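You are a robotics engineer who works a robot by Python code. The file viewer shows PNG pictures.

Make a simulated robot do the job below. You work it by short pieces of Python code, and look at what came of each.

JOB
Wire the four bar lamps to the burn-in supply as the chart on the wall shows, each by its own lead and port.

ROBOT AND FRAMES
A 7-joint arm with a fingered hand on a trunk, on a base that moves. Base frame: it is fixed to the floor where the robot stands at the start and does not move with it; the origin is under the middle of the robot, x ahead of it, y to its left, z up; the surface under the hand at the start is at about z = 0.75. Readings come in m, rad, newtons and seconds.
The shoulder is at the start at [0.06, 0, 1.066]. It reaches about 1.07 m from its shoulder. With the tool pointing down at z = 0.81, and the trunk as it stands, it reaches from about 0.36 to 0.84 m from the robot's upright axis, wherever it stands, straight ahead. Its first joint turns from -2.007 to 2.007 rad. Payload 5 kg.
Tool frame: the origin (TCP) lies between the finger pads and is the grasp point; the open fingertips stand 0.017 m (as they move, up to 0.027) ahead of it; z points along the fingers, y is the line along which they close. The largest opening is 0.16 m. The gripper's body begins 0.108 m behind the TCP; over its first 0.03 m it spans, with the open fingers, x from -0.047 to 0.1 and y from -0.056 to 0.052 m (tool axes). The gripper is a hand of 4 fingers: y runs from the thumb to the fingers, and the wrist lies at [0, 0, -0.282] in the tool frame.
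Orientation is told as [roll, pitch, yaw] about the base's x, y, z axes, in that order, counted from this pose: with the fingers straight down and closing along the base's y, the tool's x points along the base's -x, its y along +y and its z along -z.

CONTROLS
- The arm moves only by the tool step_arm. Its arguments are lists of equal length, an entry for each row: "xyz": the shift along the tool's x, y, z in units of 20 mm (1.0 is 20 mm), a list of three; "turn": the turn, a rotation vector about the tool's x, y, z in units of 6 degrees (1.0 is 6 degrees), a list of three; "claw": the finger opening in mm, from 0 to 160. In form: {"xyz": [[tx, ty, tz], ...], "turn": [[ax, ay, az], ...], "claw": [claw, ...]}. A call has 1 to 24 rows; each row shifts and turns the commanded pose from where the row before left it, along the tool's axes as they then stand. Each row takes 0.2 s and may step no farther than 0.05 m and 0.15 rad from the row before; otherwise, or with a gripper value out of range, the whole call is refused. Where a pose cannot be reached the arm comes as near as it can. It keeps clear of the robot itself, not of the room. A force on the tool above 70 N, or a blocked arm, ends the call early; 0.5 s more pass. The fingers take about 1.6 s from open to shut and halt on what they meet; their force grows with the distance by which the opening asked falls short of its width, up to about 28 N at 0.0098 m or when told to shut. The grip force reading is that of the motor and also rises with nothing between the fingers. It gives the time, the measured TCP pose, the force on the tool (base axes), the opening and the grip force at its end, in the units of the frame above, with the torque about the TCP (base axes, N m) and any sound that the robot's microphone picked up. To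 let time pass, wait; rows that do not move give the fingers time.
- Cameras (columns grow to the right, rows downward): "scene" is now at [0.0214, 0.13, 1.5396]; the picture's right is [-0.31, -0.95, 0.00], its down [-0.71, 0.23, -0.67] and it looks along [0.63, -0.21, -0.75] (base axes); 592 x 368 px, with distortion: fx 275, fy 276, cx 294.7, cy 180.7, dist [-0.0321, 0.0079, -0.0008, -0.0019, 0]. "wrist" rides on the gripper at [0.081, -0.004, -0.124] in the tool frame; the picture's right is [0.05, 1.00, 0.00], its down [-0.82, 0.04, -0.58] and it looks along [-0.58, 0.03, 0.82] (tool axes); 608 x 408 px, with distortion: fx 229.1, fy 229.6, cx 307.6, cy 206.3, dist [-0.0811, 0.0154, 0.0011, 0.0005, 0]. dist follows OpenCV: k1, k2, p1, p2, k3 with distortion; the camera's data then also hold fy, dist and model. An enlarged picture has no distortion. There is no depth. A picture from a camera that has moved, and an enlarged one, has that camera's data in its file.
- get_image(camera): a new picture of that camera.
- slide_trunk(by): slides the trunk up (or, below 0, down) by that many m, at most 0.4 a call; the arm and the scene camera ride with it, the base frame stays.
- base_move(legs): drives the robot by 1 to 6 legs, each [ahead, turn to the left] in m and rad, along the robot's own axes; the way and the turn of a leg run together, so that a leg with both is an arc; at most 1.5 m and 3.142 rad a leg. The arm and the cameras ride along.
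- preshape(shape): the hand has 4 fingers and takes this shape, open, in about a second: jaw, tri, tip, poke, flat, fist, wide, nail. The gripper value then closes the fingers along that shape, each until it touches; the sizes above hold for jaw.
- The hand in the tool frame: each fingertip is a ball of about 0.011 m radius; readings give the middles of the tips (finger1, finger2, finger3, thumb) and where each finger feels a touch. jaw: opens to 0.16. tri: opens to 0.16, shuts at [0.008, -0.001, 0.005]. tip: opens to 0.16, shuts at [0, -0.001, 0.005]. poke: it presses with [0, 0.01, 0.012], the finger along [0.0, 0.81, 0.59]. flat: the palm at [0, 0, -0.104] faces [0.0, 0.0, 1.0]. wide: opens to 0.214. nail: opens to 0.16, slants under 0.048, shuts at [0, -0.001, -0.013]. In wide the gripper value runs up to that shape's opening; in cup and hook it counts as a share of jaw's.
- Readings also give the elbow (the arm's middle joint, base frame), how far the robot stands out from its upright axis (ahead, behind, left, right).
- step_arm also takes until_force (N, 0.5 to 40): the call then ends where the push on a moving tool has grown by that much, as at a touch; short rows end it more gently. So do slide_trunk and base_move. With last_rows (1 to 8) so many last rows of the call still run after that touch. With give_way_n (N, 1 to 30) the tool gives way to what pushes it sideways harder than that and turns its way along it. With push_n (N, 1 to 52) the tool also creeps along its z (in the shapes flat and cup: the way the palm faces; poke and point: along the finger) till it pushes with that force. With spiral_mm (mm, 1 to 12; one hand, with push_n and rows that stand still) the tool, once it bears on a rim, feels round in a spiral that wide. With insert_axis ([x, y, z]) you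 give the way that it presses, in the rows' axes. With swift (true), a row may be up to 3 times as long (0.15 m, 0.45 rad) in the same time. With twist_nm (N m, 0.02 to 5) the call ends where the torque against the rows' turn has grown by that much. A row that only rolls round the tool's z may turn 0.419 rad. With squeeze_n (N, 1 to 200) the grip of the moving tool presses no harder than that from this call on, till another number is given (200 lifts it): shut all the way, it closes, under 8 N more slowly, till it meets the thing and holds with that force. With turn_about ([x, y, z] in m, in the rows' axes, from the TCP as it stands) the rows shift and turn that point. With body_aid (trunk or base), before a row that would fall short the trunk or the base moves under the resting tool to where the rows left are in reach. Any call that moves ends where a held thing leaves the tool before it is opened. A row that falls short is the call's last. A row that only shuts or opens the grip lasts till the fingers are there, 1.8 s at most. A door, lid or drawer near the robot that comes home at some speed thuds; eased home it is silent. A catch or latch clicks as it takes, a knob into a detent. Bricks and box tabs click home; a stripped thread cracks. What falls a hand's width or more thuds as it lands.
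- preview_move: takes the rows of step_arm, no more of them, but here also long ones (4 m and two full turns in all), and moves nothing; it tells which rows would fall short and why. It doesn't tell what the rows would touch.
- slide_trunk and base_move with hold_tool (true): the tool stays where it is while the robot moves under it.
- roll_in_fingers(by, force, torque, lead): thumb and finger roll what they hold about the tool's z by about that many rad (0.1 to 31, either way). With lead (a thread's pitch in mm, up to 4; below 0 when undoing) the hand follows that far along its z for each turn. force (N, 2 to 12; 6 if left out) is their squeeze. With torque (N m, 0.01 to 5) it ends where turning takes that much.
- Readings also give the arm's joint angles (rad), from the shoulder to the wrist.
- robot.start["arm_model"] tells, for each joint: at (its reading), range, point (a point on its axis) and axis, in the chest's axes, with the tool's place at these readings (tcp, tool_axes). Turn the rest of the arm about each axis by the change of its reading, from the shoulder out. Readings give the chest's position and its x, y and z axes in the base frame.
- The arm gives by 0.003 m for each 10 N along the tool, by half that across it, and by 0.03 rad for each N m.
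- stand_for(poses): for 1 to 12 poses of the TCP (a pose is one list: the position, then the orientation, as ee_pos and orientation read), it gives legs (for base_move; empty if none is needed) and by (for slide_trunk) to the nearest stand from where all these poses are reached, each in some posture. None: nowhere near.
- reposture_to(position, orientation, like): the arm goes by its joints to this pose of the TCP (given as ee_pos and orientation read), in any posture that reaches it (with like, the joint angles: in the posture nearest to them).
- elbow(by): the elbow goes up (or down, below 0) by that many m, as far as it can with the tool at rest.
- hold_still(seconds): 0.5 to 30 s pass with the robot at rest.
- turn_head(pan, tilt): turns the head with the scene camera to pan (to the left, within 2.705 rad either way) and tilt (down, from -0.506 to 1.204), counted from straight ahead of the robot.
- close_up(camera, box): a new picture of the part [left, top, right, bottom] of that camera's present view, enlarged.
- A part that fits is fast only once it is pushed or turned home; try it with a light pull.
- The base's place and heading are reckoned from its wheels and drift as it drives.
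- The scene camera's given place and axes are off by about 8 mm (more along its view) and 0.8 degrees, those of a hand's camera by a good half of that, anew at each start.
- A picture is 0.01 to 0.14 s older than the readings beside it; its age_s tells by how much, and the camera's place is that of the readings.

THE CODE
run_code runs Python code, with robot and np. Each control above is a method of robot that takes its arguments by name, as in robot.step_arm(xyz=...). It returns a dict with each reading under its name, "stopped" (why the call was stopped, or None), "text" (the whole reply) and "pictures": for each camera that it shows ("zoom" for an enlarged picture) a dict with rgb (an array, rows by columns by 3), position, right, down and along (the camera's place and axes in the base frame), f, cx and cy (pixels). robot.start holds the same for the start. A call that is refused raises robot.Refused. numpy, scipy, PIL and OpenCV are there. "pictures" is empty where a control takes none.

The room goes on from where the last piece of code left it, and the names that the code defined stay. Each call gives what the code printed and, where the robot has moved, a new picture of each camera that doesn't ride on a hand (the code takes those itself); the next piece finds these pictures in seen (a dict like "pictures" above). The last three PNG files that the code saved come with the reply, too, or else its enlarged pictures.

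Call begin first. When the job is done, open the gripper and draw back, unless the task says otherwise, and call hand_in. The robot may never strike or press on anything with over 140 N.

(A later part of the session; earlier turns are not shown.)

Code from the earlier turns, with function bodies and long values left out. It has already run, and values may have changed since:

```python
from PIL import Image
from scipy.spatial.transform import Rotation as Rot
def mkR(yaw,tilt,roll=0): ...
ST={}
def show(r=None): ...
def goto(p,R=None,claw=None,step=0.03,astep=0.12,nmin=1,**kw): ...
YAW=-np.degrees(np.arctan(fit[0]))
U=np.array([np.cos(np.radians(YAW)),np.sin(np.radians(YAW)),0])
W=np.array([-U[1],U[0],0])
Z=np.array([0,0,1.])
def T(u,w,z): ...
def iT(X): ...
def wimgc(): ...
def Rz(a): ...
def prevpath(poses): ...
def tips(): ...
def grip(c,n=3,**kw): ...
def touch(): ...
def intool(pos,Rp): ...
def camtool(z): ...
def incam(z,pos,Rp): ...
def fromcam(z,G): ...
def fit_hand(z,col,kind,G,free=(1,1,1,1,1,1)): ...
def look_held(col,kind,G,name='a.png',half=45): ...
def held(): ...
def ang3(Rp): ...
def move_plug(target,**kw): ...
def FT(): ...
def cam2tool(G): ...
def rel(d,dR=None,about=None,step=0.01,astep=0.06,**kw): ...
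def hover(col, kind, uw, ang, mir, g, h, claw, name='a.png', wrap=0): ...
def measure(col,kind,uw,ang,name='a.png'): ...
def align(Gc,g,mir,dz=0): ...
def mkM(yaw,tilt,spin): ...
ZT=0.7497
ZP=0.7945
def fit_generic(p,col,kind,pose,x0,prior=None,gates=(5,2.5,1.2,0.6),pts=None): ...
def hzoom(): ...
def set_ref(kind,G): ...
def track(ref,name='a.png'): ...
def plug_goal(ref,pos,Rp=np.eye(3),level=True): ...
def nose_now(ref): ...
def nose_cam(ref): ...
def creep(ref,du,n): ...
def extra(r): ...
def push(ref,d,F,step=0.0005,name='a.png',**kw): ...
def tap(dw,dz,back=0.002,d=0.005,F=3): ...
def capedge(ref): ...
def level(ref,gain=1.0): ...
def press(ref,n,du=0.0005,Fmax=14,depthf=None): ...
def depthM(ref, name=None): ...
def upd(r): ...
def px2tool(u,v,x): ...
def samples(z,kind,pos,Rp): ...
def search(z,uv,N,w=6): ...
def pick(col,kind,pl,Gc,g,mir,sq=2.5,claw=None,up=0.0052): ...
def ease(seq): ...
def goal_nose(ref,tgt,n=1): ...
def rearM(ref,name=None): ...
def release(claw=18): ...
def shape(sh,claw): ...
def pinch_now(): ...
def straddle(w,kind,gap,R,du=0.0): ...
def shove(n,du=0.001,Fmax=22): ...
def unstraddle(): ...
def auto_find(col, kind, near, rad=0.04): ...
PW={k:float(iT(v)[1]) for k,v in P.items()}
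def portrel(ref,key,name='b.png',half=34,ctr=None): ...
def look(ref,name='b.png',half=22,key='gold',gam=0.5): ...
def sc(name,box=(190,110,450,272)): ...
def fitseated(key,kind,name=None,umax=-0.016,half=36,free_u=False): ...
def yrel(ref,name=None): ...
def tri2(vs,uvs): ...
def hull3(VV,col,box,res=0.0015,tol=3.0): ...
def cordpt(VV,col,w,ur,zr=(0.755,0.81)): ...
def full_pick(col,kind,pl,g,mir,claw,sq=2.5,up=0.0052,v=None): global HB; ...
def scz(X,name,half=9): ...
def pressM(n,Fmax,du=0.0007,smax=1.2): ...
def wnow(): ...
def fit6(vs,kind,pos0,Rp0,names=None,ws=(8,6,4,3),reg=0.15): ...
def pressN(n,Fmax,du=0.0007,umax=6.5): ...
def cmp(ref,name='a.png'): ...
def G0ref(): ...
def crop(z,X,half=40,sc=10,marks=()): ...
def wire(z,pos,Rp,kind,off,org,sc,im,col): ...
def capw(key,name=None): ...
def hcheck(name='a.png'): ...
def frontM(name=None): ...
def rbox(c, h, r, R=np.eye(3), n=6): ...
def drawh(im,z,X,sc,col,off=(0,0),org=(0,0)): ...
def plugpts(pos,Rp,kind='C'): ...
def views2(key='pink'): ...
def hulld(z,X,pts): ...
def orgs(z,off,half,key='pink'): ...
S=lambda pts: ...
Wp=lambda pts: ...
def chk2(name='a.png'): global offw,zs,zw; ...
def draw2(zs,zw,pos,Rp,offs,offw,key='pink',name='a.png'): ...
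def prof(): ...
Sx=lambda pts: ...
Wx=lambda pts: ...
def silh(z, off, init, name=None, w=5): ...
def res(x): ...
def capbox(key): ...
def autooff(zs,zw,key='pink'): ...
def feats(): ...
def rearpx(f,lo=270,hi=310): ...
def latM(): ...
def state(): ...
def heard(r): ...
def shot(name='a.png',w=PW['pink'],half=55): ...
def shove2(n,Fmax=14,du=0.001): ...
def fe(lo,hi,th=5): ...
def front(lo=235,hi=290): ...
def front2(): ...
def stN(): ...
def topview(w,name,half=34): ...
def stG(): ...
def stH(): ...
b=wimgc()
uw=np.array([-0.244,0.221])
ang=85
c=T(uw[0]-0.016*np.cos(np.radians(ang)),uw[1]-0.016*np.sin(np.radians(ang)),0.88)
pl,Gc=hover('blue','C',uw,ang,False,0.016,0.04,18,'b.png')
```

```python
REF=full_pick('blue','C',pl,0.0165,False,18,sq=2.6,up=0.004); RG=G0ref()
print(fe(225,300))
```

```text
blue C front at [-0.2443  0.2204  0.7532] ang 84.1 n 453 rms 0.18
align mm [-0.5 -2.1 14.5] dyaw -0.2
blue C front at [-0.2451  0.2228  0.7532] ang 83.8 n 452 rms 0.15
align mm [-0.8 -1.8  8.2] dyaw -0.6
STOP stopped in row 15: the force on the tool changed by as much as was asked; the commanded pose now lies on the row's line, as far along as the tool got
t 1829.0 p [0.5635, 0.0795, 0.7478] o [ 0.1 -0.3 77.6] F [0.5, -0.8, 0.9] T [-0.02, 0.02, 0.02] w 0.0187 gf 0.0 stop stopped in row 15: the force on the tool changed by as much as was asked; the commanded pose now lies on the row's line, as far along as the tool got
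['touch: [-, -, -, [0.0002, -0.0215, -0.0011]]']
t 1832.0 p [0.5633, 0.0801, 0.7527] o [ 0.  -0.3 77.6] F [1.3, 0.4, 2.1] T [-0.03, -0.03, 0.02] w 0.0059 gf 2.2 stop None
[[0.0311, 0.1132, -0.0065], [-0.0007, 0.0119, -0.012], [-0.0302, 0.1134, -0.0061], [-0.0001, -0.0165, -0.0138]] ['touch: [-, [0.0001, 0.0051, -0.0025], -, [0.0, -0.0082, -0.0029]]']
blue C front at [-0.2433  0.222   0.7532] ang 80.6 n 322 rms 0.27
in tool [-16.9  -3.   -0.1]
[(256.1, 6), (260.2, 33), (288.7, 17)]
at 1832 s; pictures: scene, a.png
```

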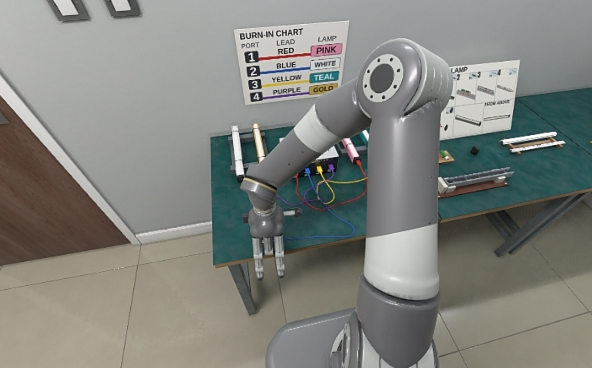

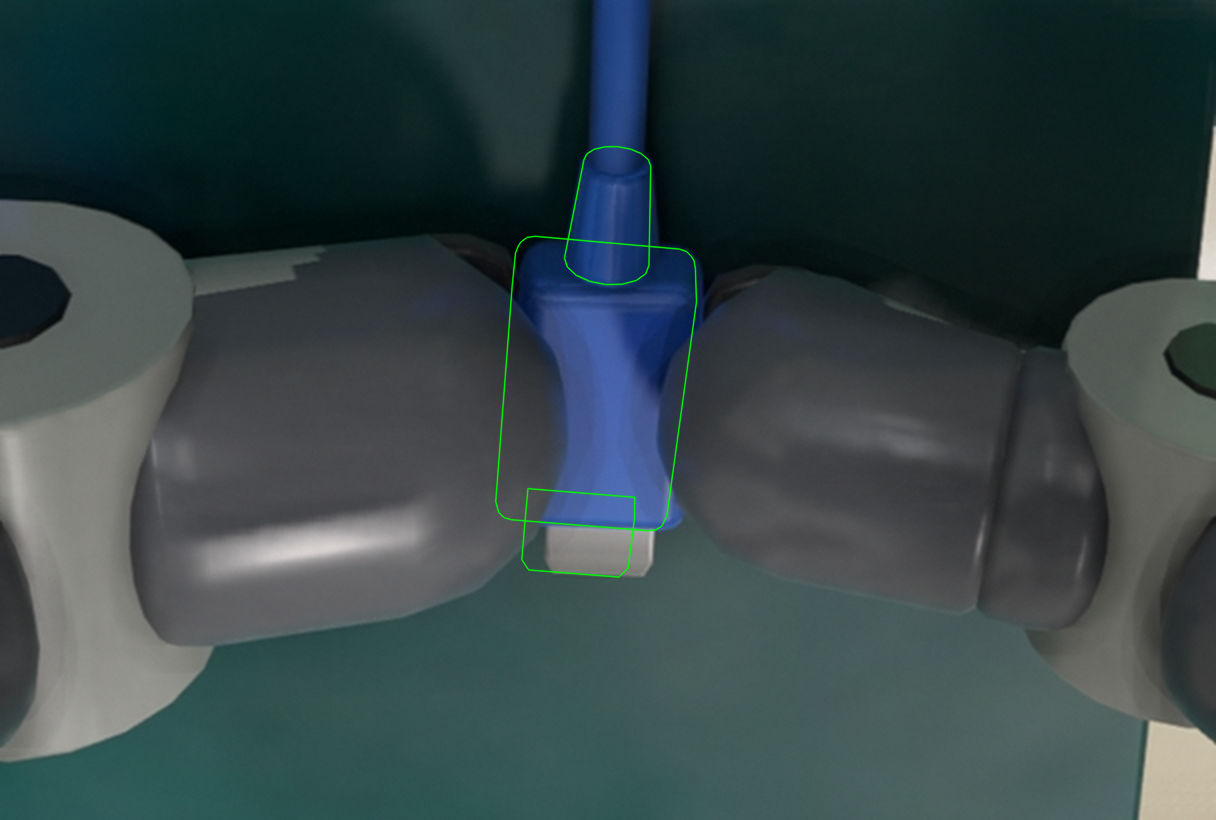

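```python
z=hzoom(); pos0,Rp0=fromcam(z,REF['G0'])
Rp1=Rz(np.radians(3.0))@Rp0; pos1=pos0+Rp0[:,1]*0.0014
pos,Rp=fit6([z],'C',pos1,Rp1,['a.png'],ws=(5,4,3),reg=0.5)
G=incam(z,pos,Rp); print((cam2tool(G)[0]*1000).round(1), cam2tool(G)[1].round(3))
```

```text
fit [-0.2449  0.2223  0.7537] [-0.7 -2.7 83.9] mad 0.7 [0. 0.]
[-17.1  -1.4  -0.7] [[-0.999  0.006  0.041]
 [ 0.006  1.     0.013]
 [-0.041  0.013 -0.999]]
at 1832 s; pictures: a.png
```

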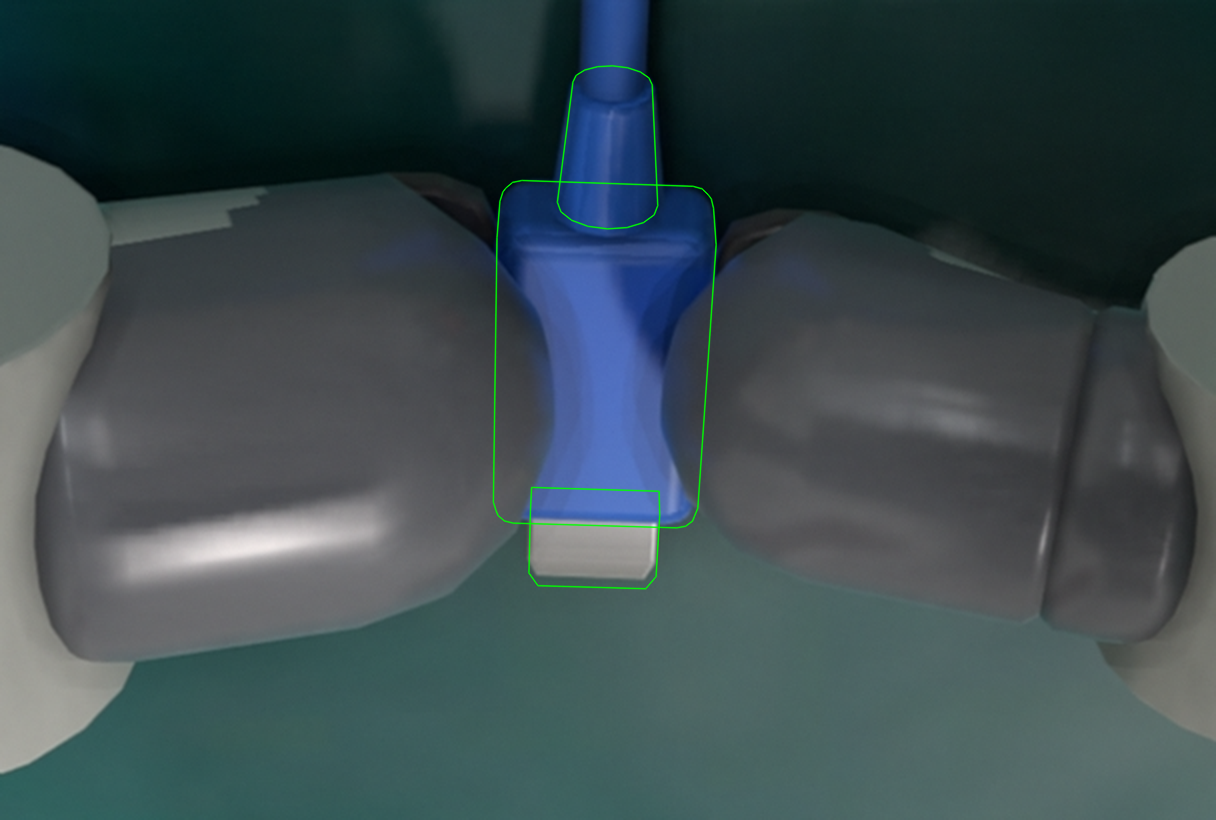

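```python
Rp1=Rz(np.radians(3.2))@Rp0; G=incam(z,pos1,Rp1); REF=set_ref('C',G); RG=G0ref()
rel(Z*0.015,step=0.003); print(fe(225,300))
p,R=plug_goal(RG,T(-0.21,0.245,0.795),Rz(np.radians(65))); goto(p,R,step=0.005,astep=0.03); print(fe(225,300),FT())
p,R=plug_goal(RG,T(-0.15,0.27,0.80),Rz(np.radians(35))); goto(p,R,step=0.005,astep=0.035); print(fe(225,300),FT())
```

```text
[(255.8, 6), (259.9, 34), (288.2, 17)]
[(260.0, 22), (288.3, 10)] [-0.2 -0.   0. ]
[(259.7, 22), (288.4, 23)] [-0.1  0.5 -0.4]
at 1840 s; pictures: scene, 5097_zoom.png, 5099_zoom.png, 5101_zoom.png
```

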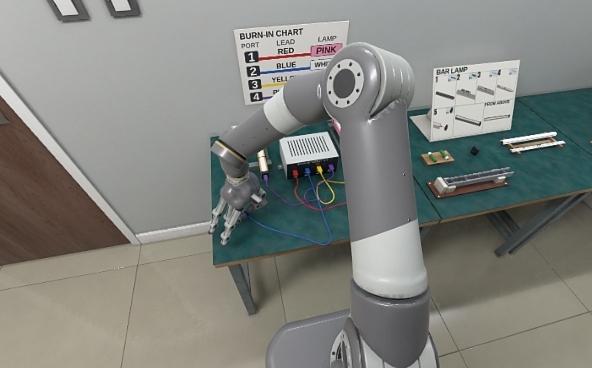

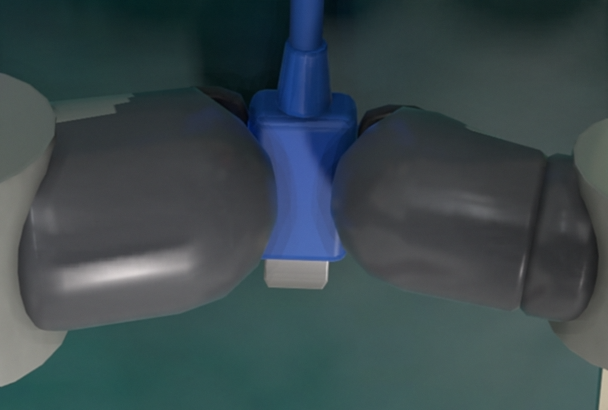

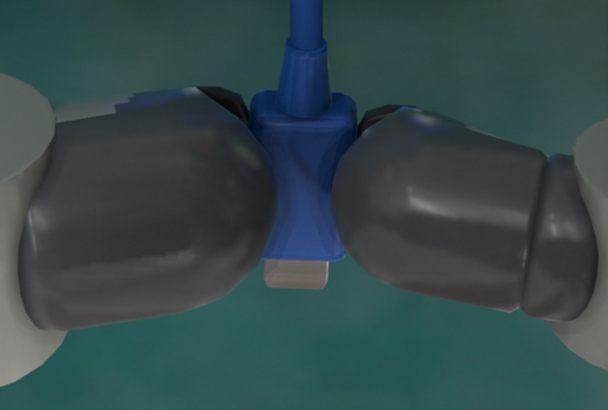

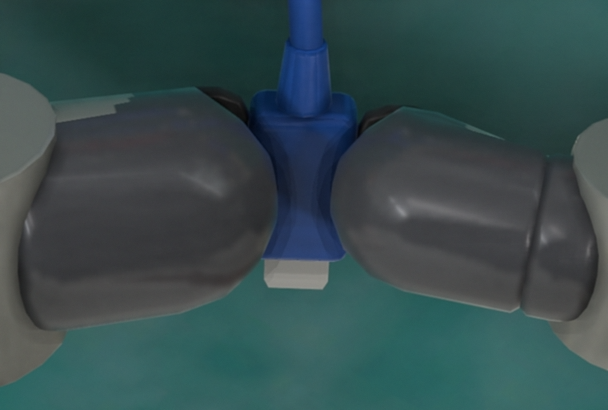

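```python
Rl=Rot.from_euler('xy',[0.5,-2],degrees=True).as_matrix()
p,R=plug_goal(RG,T(-0.07,PW['white'],0.797),Rl); goto(p,R,step=0.005,astep=0.035); print(fe(225,300),FT())
p,R=plug_goal(RG,T(-0.02,PW['white'],ZP-0.001),Rl); goto(p,R,step=0.004,astep=0.03); stG(); show()
look(REF,'b.png',26,'white'); cmp(REF,'a.png')
```

```text
[(259.9, 24), (288.4, 26)] [ 0.1  0.8 -0.8]
F [-0.1  0.4  0. ] FK [-14.2 269.3 792.9] cam [-14.7 270.1 792.1] [(259.9, 26), (288.6, 32)] idle [ -7.  384.2 799.7] w 0.0058 []
t 1846.8 p [0.7785, 0.1226, 0.7918] o [ 0.2 -2.5 -6.3] F [0.1, -1.3, -0.8] T [0.01, 0.02, 0.0] w 0.0058 gf 2.9 stop None
[(np.float64(51.8), 5), (np.float64(56.2), 5), (np.float64(117.3), 10), (np.float64(121.9), 12), (np.float64(129.8), 4), (np.float64(256.1), 6), (np.float64(260.2), 35), (np.float64(288.7), 18)]
[(np.float64(49.0), 5), (np.float64(50.8), 5), (np.float64(54.7), 6), (np.float64(112.3), 6), (np.float64(116.6), 4), (np.float64(121.2), 14), (np.float64(125.7), 5), (np.float64(131.6), 6), (np.float64(259.9), 27), (np.float64(283.7), 6), (np.float64(288.6), 34), (np.float64(364.9), 24), (np.float64(369.1), 24), (np.float64(387.9), 24), (np.float64(392.4), 22)]
at 1847 s; pictures: scene, b.png, a.png
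```

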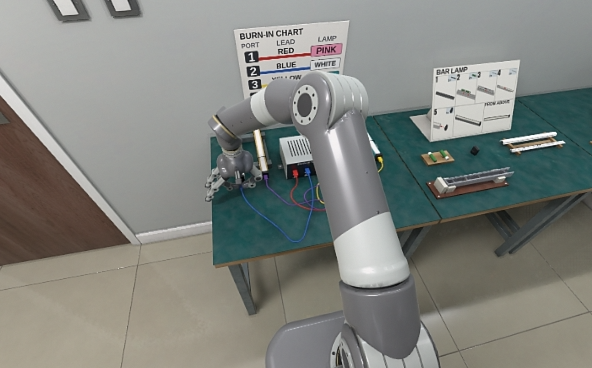

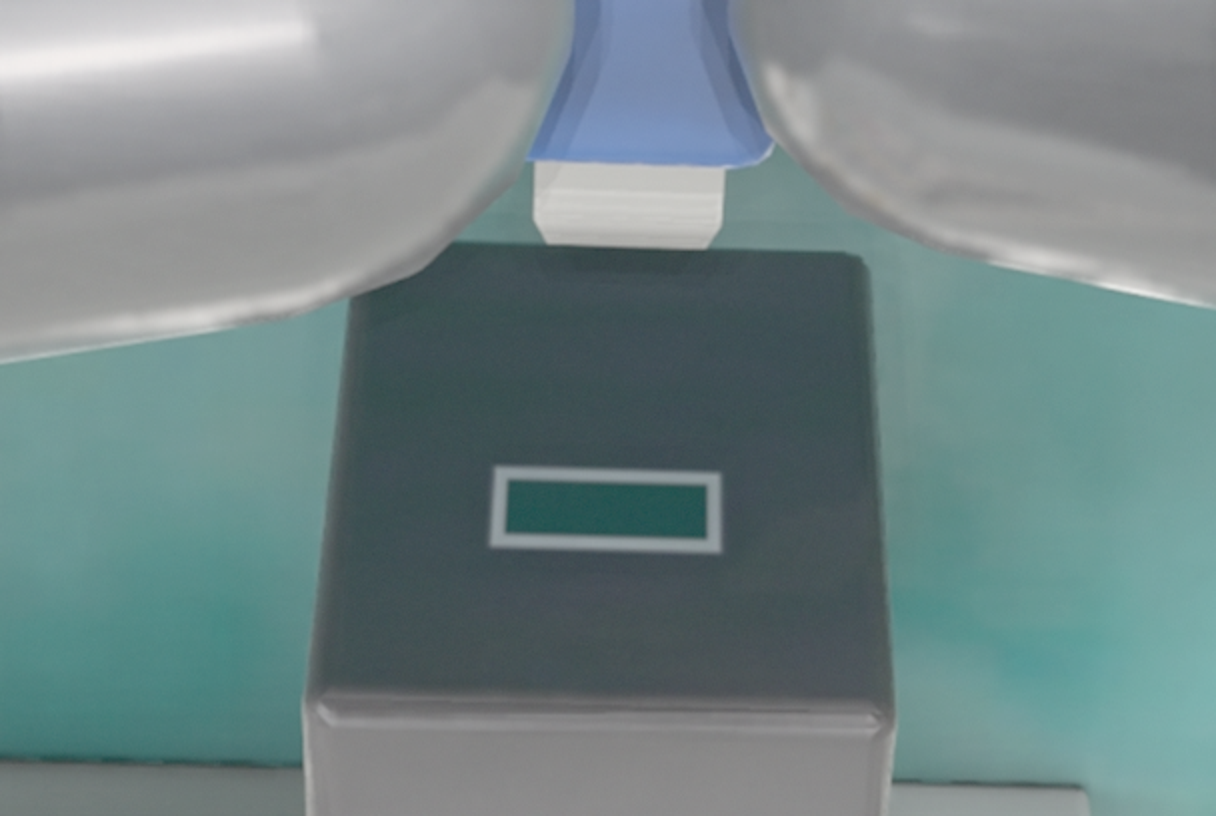

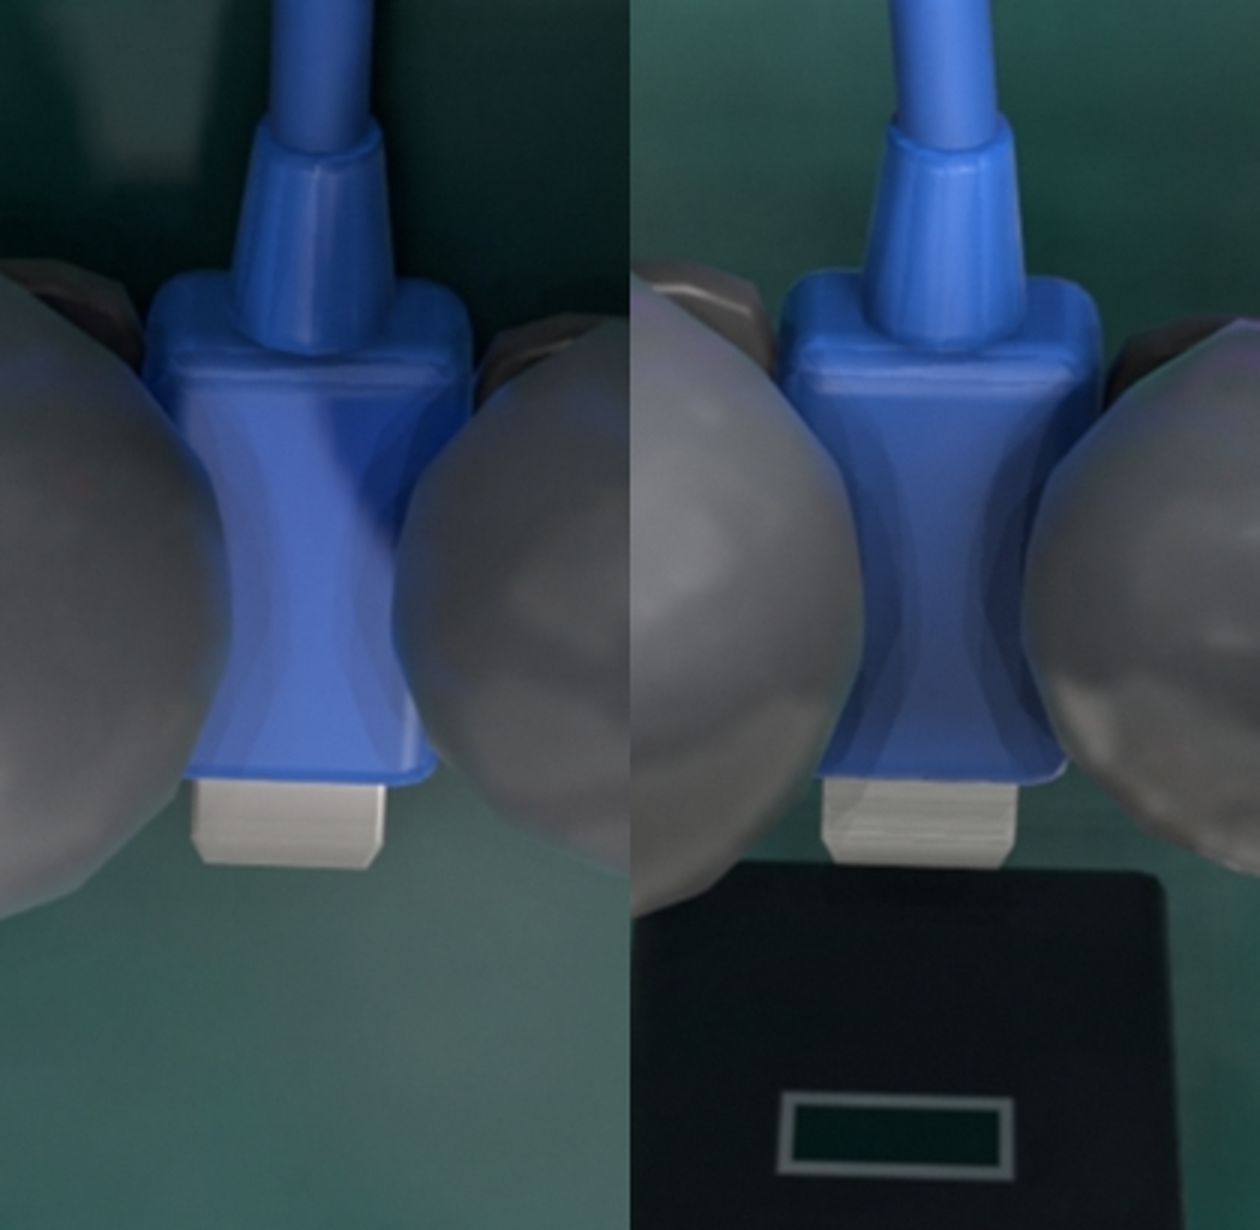

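```python
rel(U*0.008,step=0.002); rel(U*0.003+Z*0.0003,step=0.001); stG()
look(REF,'b.png',20,'white'); show(); print(touch())
```

```text
F [-0.1  0.4 -0.4] FK [ -3.1 270.3 793.7] cam [ -3.4 270.9 791.9] [(260.1, 17), (288.3, 9)] idle [  3.9 385.2 800.5] w 0.0058 []
t 1849.7 p [0.7896, 0.1224, 0.7926] o [ 0.2 -2.5 -6.2] F [0.3, 0.1, 0.1] T [0.0, 0.01, 0.0] w 0.0058 gf 2.6 stop None
['touch: [-, [-0.0012, 0.005, -0.0025], -, [-0.0001, -0.0078, -0.0012]]']
at 1850 s; pictures: scene, b.png
```

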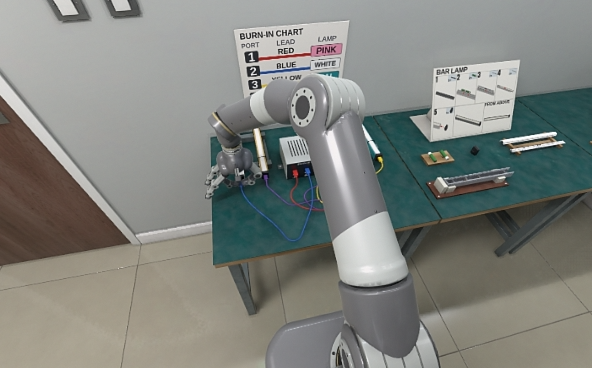

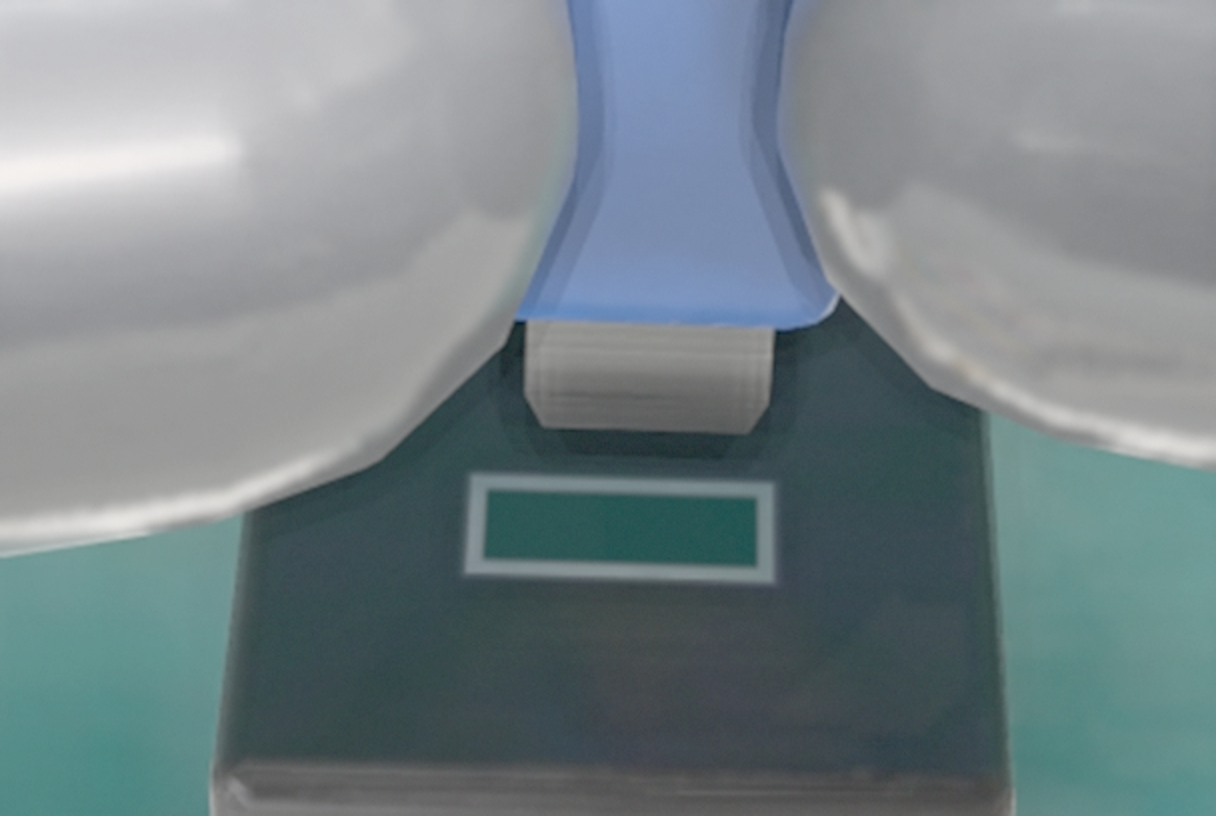

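```python
grip(0,3,squeeze_n=4); grip(0,3,squeeze_n=5.5); stG()
rel(U*0.0013-W*0.0007,step=0.0008); stG()
look(REF,'b.png',20,'white'); show(); print(touch())
```

```text
F [ 0.5 -0.3 -0.2] FK [ -3.1 270.3 793.7] cam [ -3.4 270.9 791.9] [(258.2, 15), (286.3, 9)] idle [  4.1 370.3 791.9] w 0.0047 []
F [-0.3  0.1 -0.2] FK [ -3.  269.  793.4] cam [ -2.2 268.1 791.8] [(258.4, 15), (286.2, 7), (298.5, 12)] idle [  4.3 369.  791.6] w 0.0047 []
t 1852.9 p [0.7896, 0.1211, 0.7923] o [ 0.2 -2.5 -6.2] F [0.0, 0.7, 0.9] T [0.02, 0.04, -0.03] w 0.0047 gf 5.4 stop None
['touch: [-, [0.0003, 0.0051, -0.0021], -, [0.0004, -0.0082, -0.0018]]']
at 1853 s; pictures: scene, b.png
```

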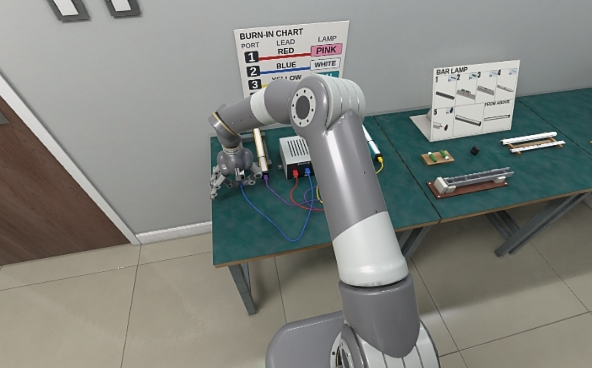

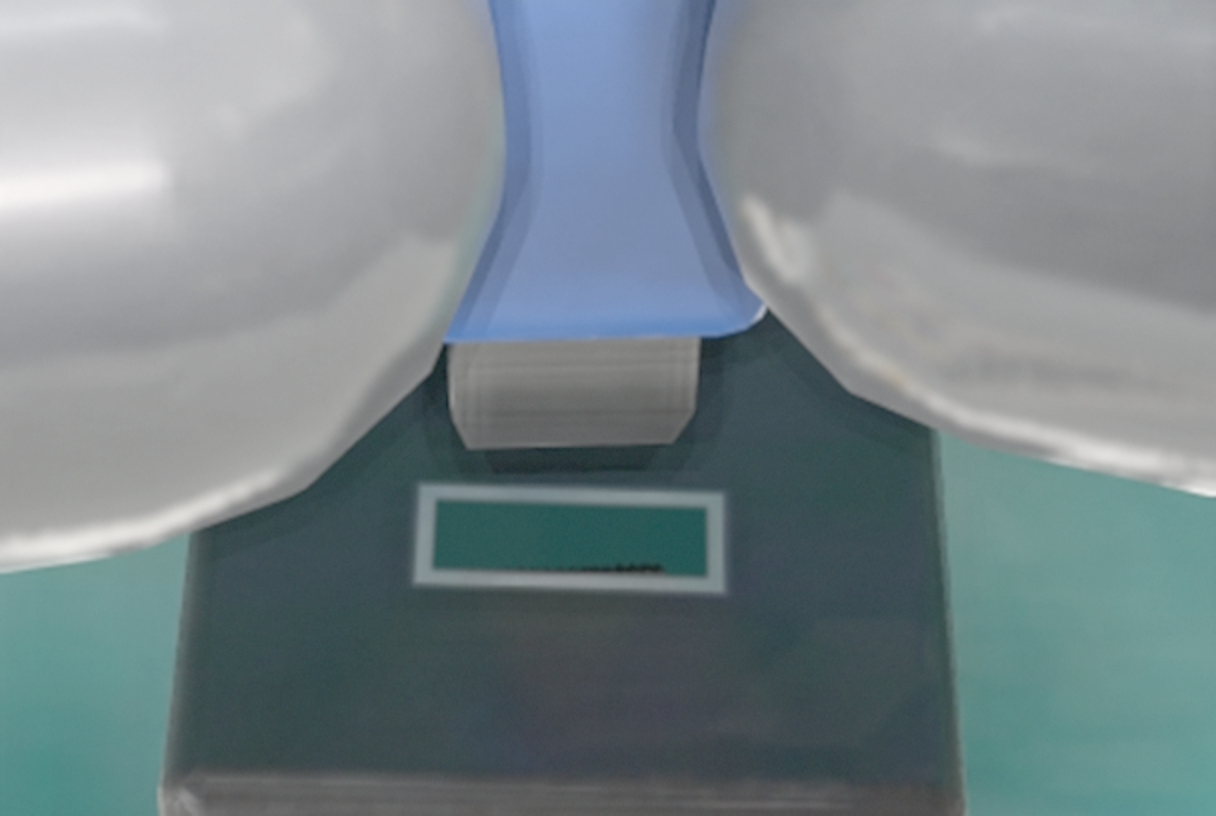

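```python
about=T(*nose_now(RG))
dR=Rot.from_rotvec(U*np.radians(4.0)).as_matrix()
rel(Z*0.0008+U*0.0003,dR,about,nmin=5); stG()
look(REF,'b.png',20,'white'); show(); print(touch())
```

```text
F [-0.   0.1 -0.4] FK [ -0.9 268.4 794. ] cam [ -1.4 269.1 793.1] [(259.1, 18), (287.2, 8), (290.7, 12), (294.2, 12)] idle [  6.4 368.3 799.9] w 0.0053 []
t 1854.7 p [0.7916, 0.1204, 0.793] o [ 4.6 -2.5 -6.5] F [-0.1, 0.4, -0.2] T [0.02, 0.01, -0.04] w 0.0053 gf 5.2 stop None
['touch: [-, [-0.0013, 0.0048, -0.0021], -, [0.0002, -0.0082, -0.0034]]']
at 1855 s; pictures: scene, b.png
```

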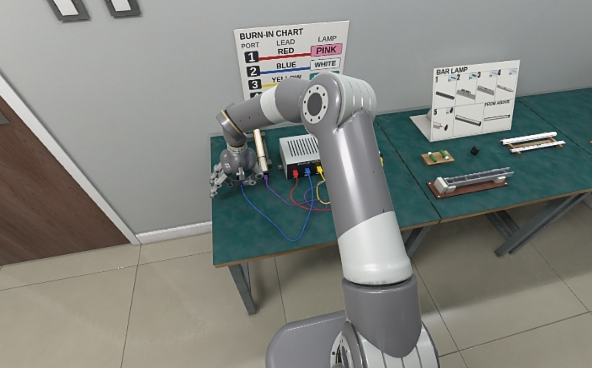

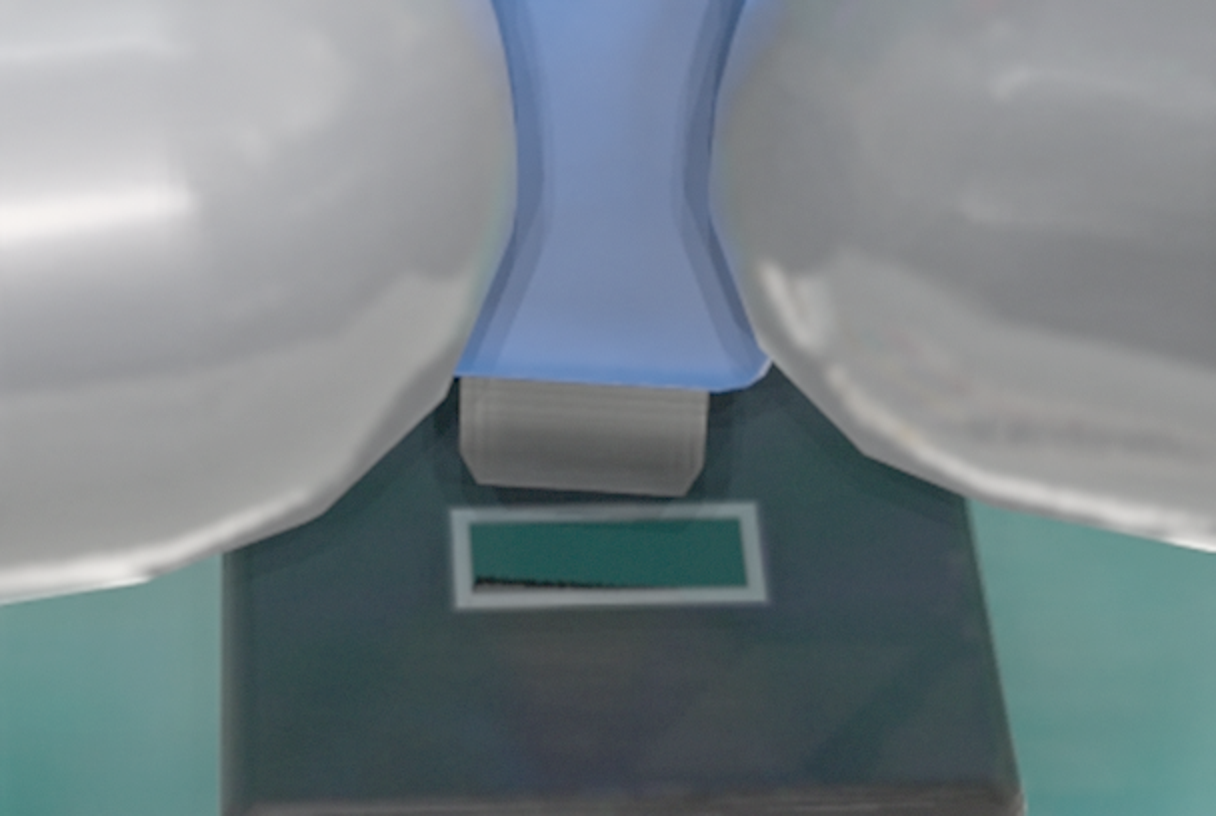

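```python
about=T(*nose_now(RG))
dR=Rot.from_rotvec(U*np.radians(-4.5)).as_matrix()
rel(-U*0.0003,dR,about,nmin=8); stG()
look(REF,'b.png',20,'white'); show(); print(touch()); print(ST['r']['fingertips'])
```

```text
F [ 0.1 -0.  -0.1] FK [ -3.5 268.1 792.9] cam [ -1.6 269.3 792.9] [(258.7, 15), (286.9, 7), (298.5, 11)] idle [  4.  368.1 790.8] w 0.0047 []
t 1857.1 p [0.789, 0.1203, 0.792] o [ 0.1 -2.  -6.4] F [0.8, 0.5, 1.0] T [0.0, -0.01, 0.0] w 0.0047 gf 5.3 stop None
['touch: [-, [-0.0011, 0.0054, -0.0016], -, [-0.0005, -0.0077, -0.0017]]']
[[0.0301, 0.098, 0.0034], [0.0005, 0.0127, -0.0121], [-0.0301, 0.0985, 0.0024], [-0.0005, -0.0176, -0.0135]]
at 1857 s; pictures: scene, b.png
```

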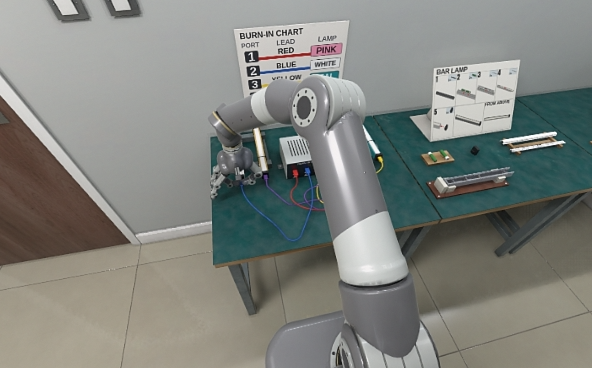

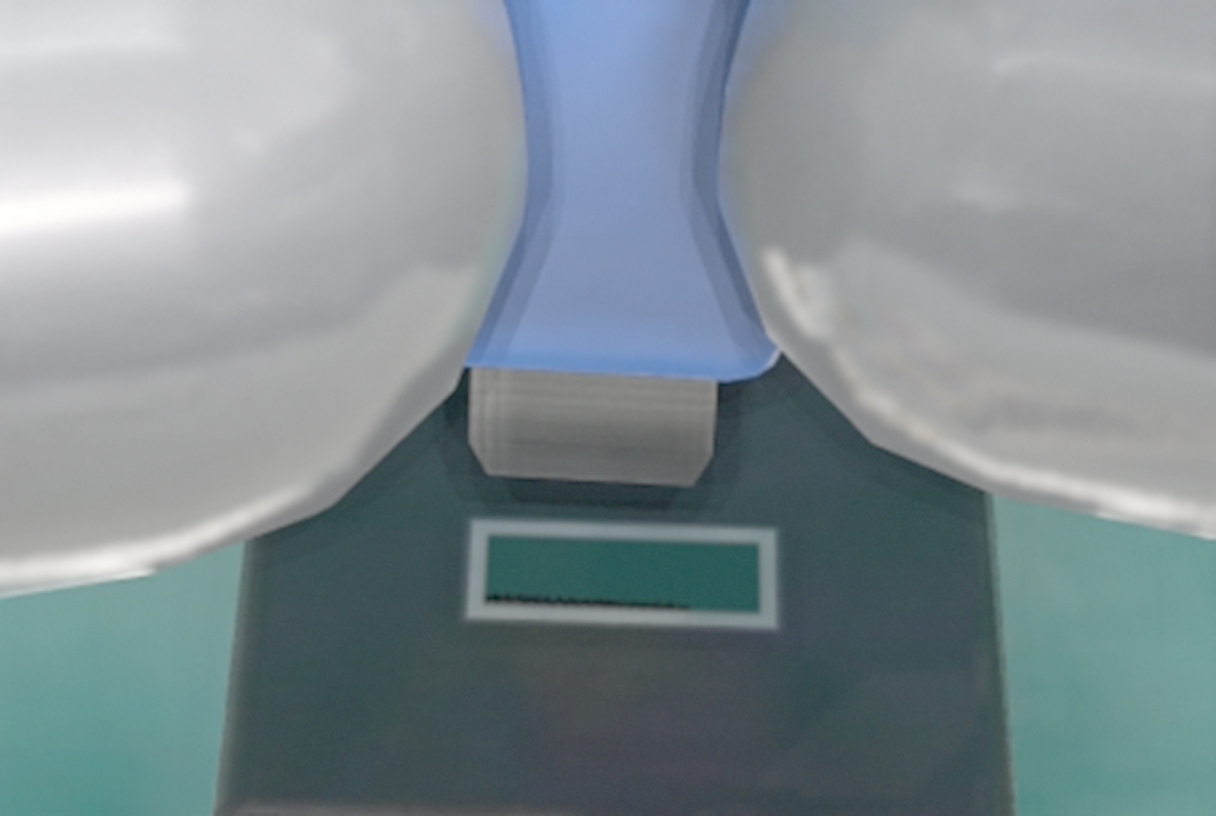

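```python
rel(U*0.0012+W*0.0011+Z*0.0013,step=0.0007); stG()
look(REF,'b.png',20,'white'); show()
```

```text
F [ 0.  -0.2 -0.5] FK [ -0.1 270.2 794.3] cam [ -1.1 270.2 794.2] [(257.7, 17)] idle [  7.3 370.3 792.4] w 0.0046 []
t 1858.6 p [0.7926, 0.1221, 0.7934] o [ 0.2 -2.  -6.4] F [-0.5, 0.3, 0.0] T [0.01, 0.04, 0.0] w 0.0046 gf 5.6 stop None
at 1859 s; pictures: scene, b.png
```

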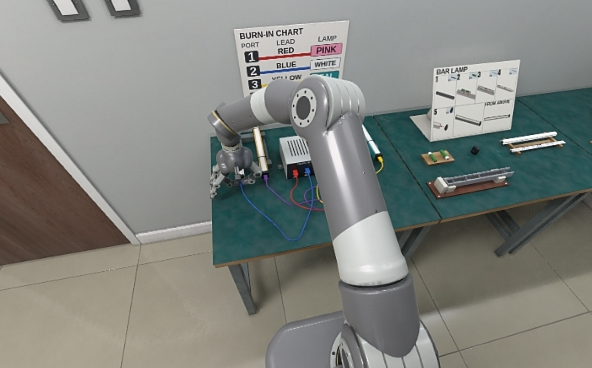

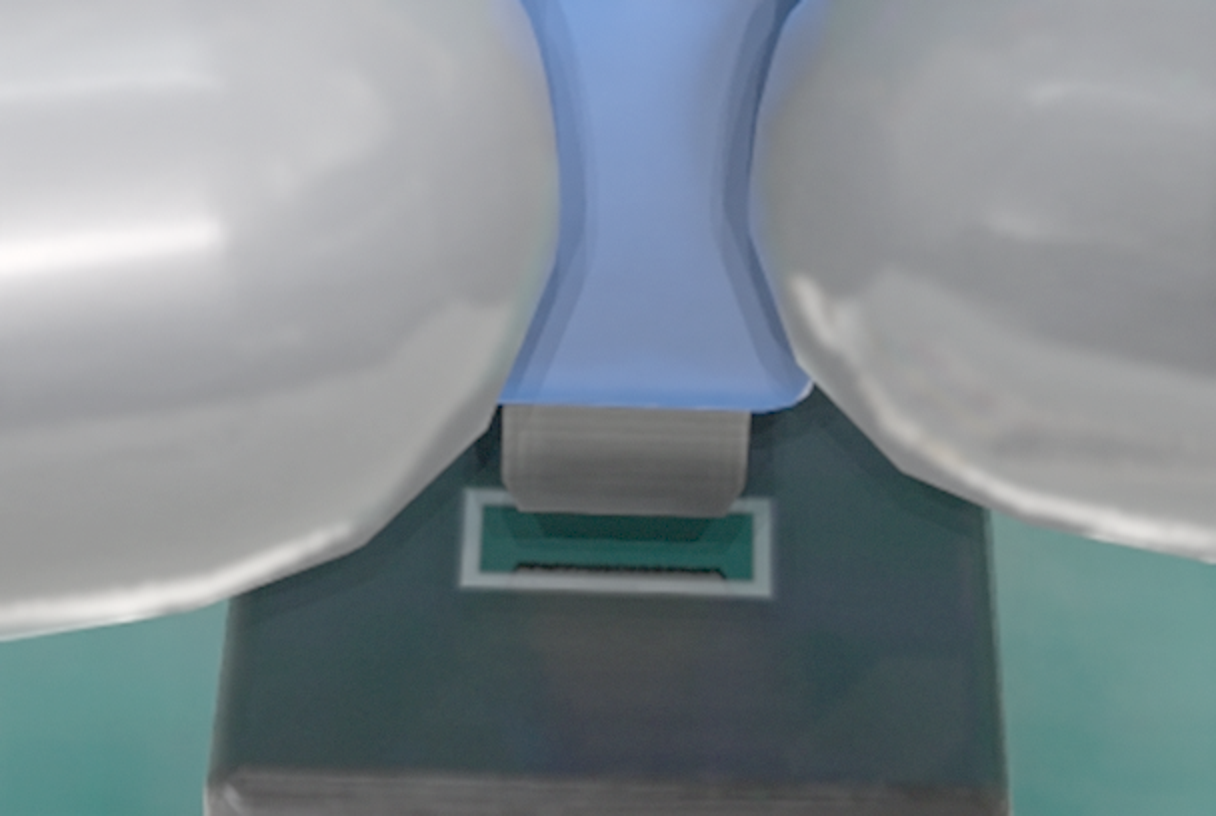

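```python
rel(U*0.0011-Z*0.0001,nmin=2); stG()
rel(U*0.0006,nmin=2,squeeze_n=8); stG()
look(REF,'b.png',20,'white'); show()
```

```text
F [-0.2 -0.2 -0.3] FK [  0.1 268.9 795.5] cam [  0.1 269.8 795. ] [(255.9, 22), (293.8, 13), (297.5, 11)] idle [  7.6 368.9 793.6] w 0.0045 []
F [-0.3 -0.2 -0.2] FK [  0.1 268.9 795.6] cam [  0.1 269.8 795. ] [(255.4, 20), (293.2, 12), (296.8, 11)] idle [  7.3 365.4 792.4] w 0.0038 []
t 1860.9 p [0.7927, 0.1207, 0.7947] o [ 0.2 -2.  -6.4] F [0.3, -0.9, 0.5] T [0.01, -0.02, 0.0] w 0.0038 gf 8.1 stop None
at 1861 s; pictures: scene, b.png
```

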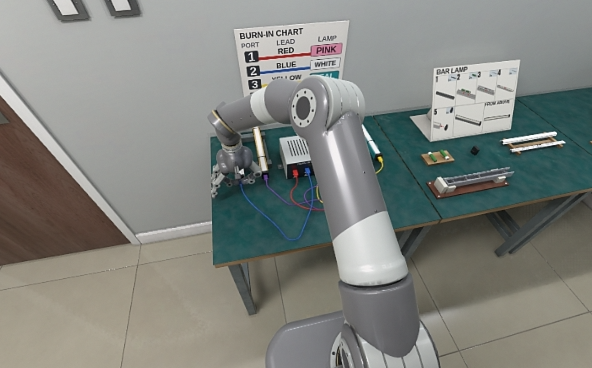

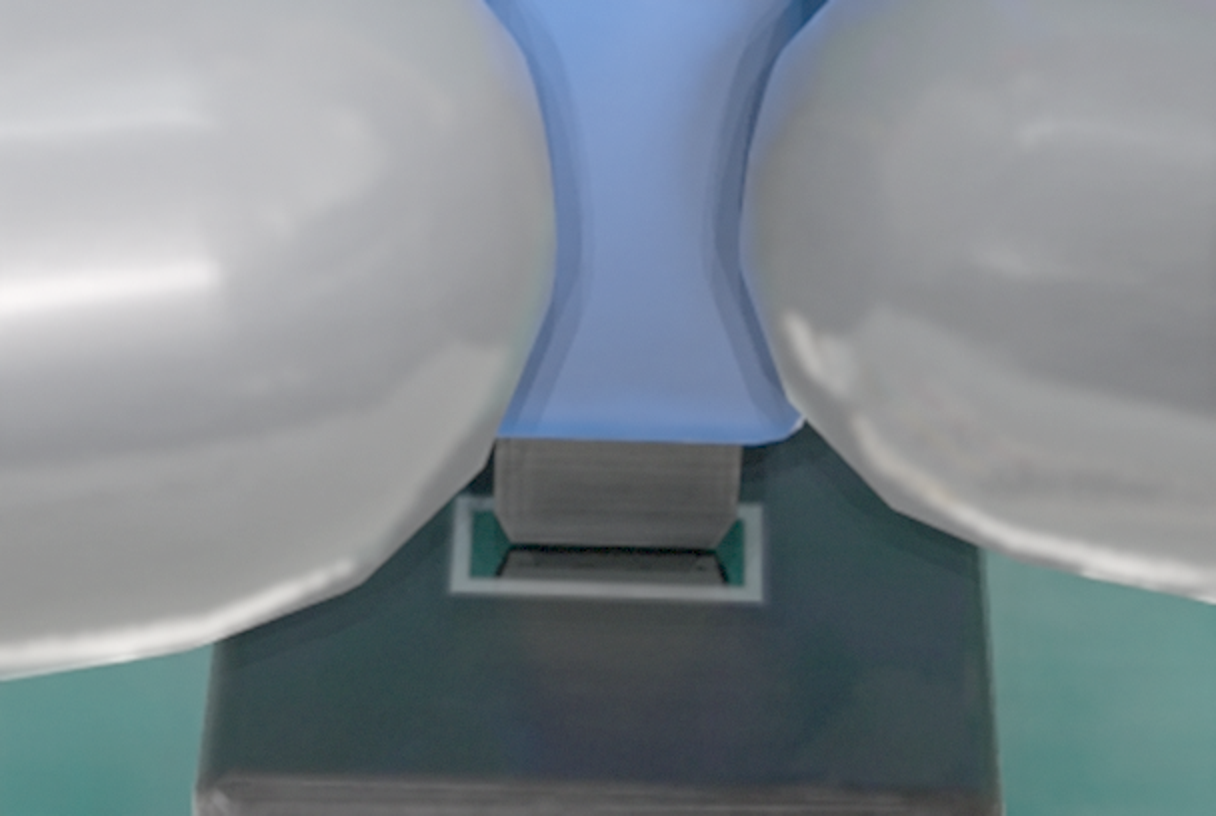

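```python
f0=255.4
for sq in (10,12,14):
    r=rel(U*0.0008,nmin=2,squeeze_n=sq); print(heard(r),end=''); stG()
    if abs(front(225,265)-f0)>4: break
look(REF,'b.png',20,'white'); show()
```

```text
[]F [-2.2  0.4  0.5] FK [  1.  270.8 795.8] cam [  1.5 270.4 795.4] [(253.3, 27), (284.1, 13), (287.7, 12)] idle [  8.2 367.3 792.6] w 0.0037 []
[]F [-2.   0.6 -0.2] FK [  1.1 270.7 795.8] cam [  1.5 270.4 795.3] [(253.3, 25), (283.9, 12), (287.4, 11)] idle [  8.2 367.2 792.6] w 0.0037 []
[]F [-4.3  0.4  0.4] FK [  2.  270.2 794.8] cam [  1.  269.8 795.1] [(253.5, 21), (279.1, 11), (282.6, 10)] idle [  9.2 366.7 791.4] w 0.0034 []
t 1864.2 p [0.7947, 0.1218, 0.7939] o [ 0.1 -2.  -6.4] F [-4.8, 1.2, 1.3] T [-0.01, 0.01, -0.02] w 0.0034 gf 13.6 stop None
at 1864 s; pictures: scene, b.png
```

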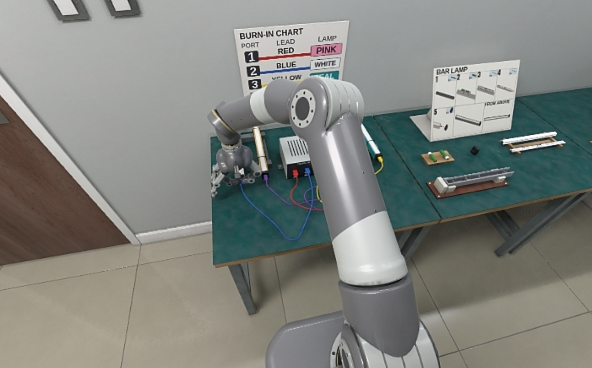

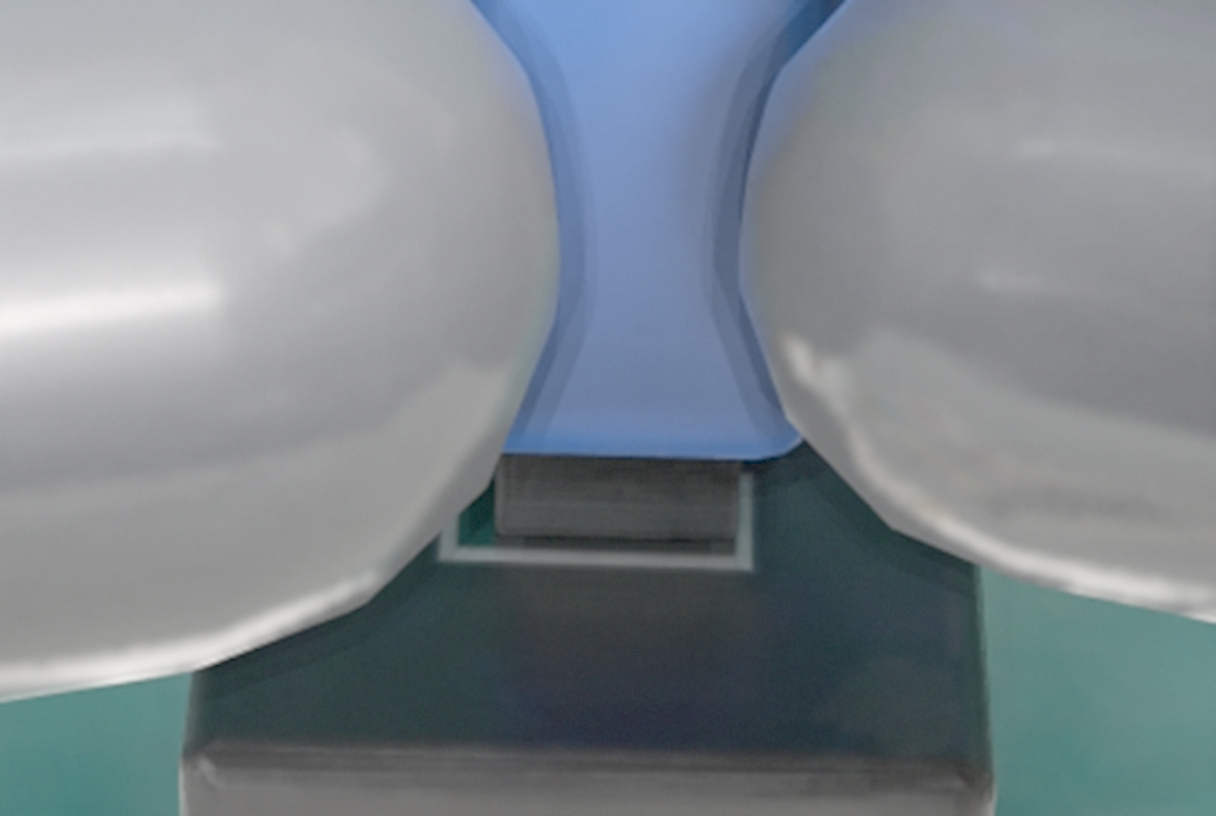

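```python
f0=253.4
for sq,du,dw in ((18,0.0006,-0.0006),(21,0.0008,0),(24,0.0008,0)):
    r=rel(U*du+W*dw,nmin=2,squeeze_n=sq); h=heard(r); print(h,end=''); stG()
    if h or abs(front(215,265)-f0)>4: break
look(REF,'b.png',20,'white'); show(); print(touch())
```

```text
[]F [-4.4  0.7  0.8] FK [  2.  270.2 794.8] cam [  1.  269.8 795. ] [(253.7, 23), (279.1, 12), (282.7, 11)] idle [  9.2 366.7 791.4] w 0.0034 []
[]F [-5.8  0.6  1.9] FK [  2.2 270.2 794.7] cam [  1.3 269.8 795. ] [(253.7, 25), (278.0, 13), (281.5, 12)] idle [  9.4 366.7 791.3] w 0.0024 []
[]F [-5.9  0.6  0.8] FK [  2.3 270.1 795. ] cam [  1.4 269.8 795.2] [(252.7, 23), (276.1, 12), (279.9, 12)] idle [  9.5 366.6 791.6] w 0.0024 []
t 1867.2 p [0.795, 0.1217, 0.7941] o [ 0.1 -2.  -6.4] F [-5.4, 0.6, 0.8] T [-0.01, -0.01, 0.04] w 0.0024 gf 24.0 stop None
['touch: [-, [-0.0011, 0.0046, -0.0016], -, [-0.0003, -0.0079, -0.0006]]']
at 1867 s; pictures: scene, b.png
```

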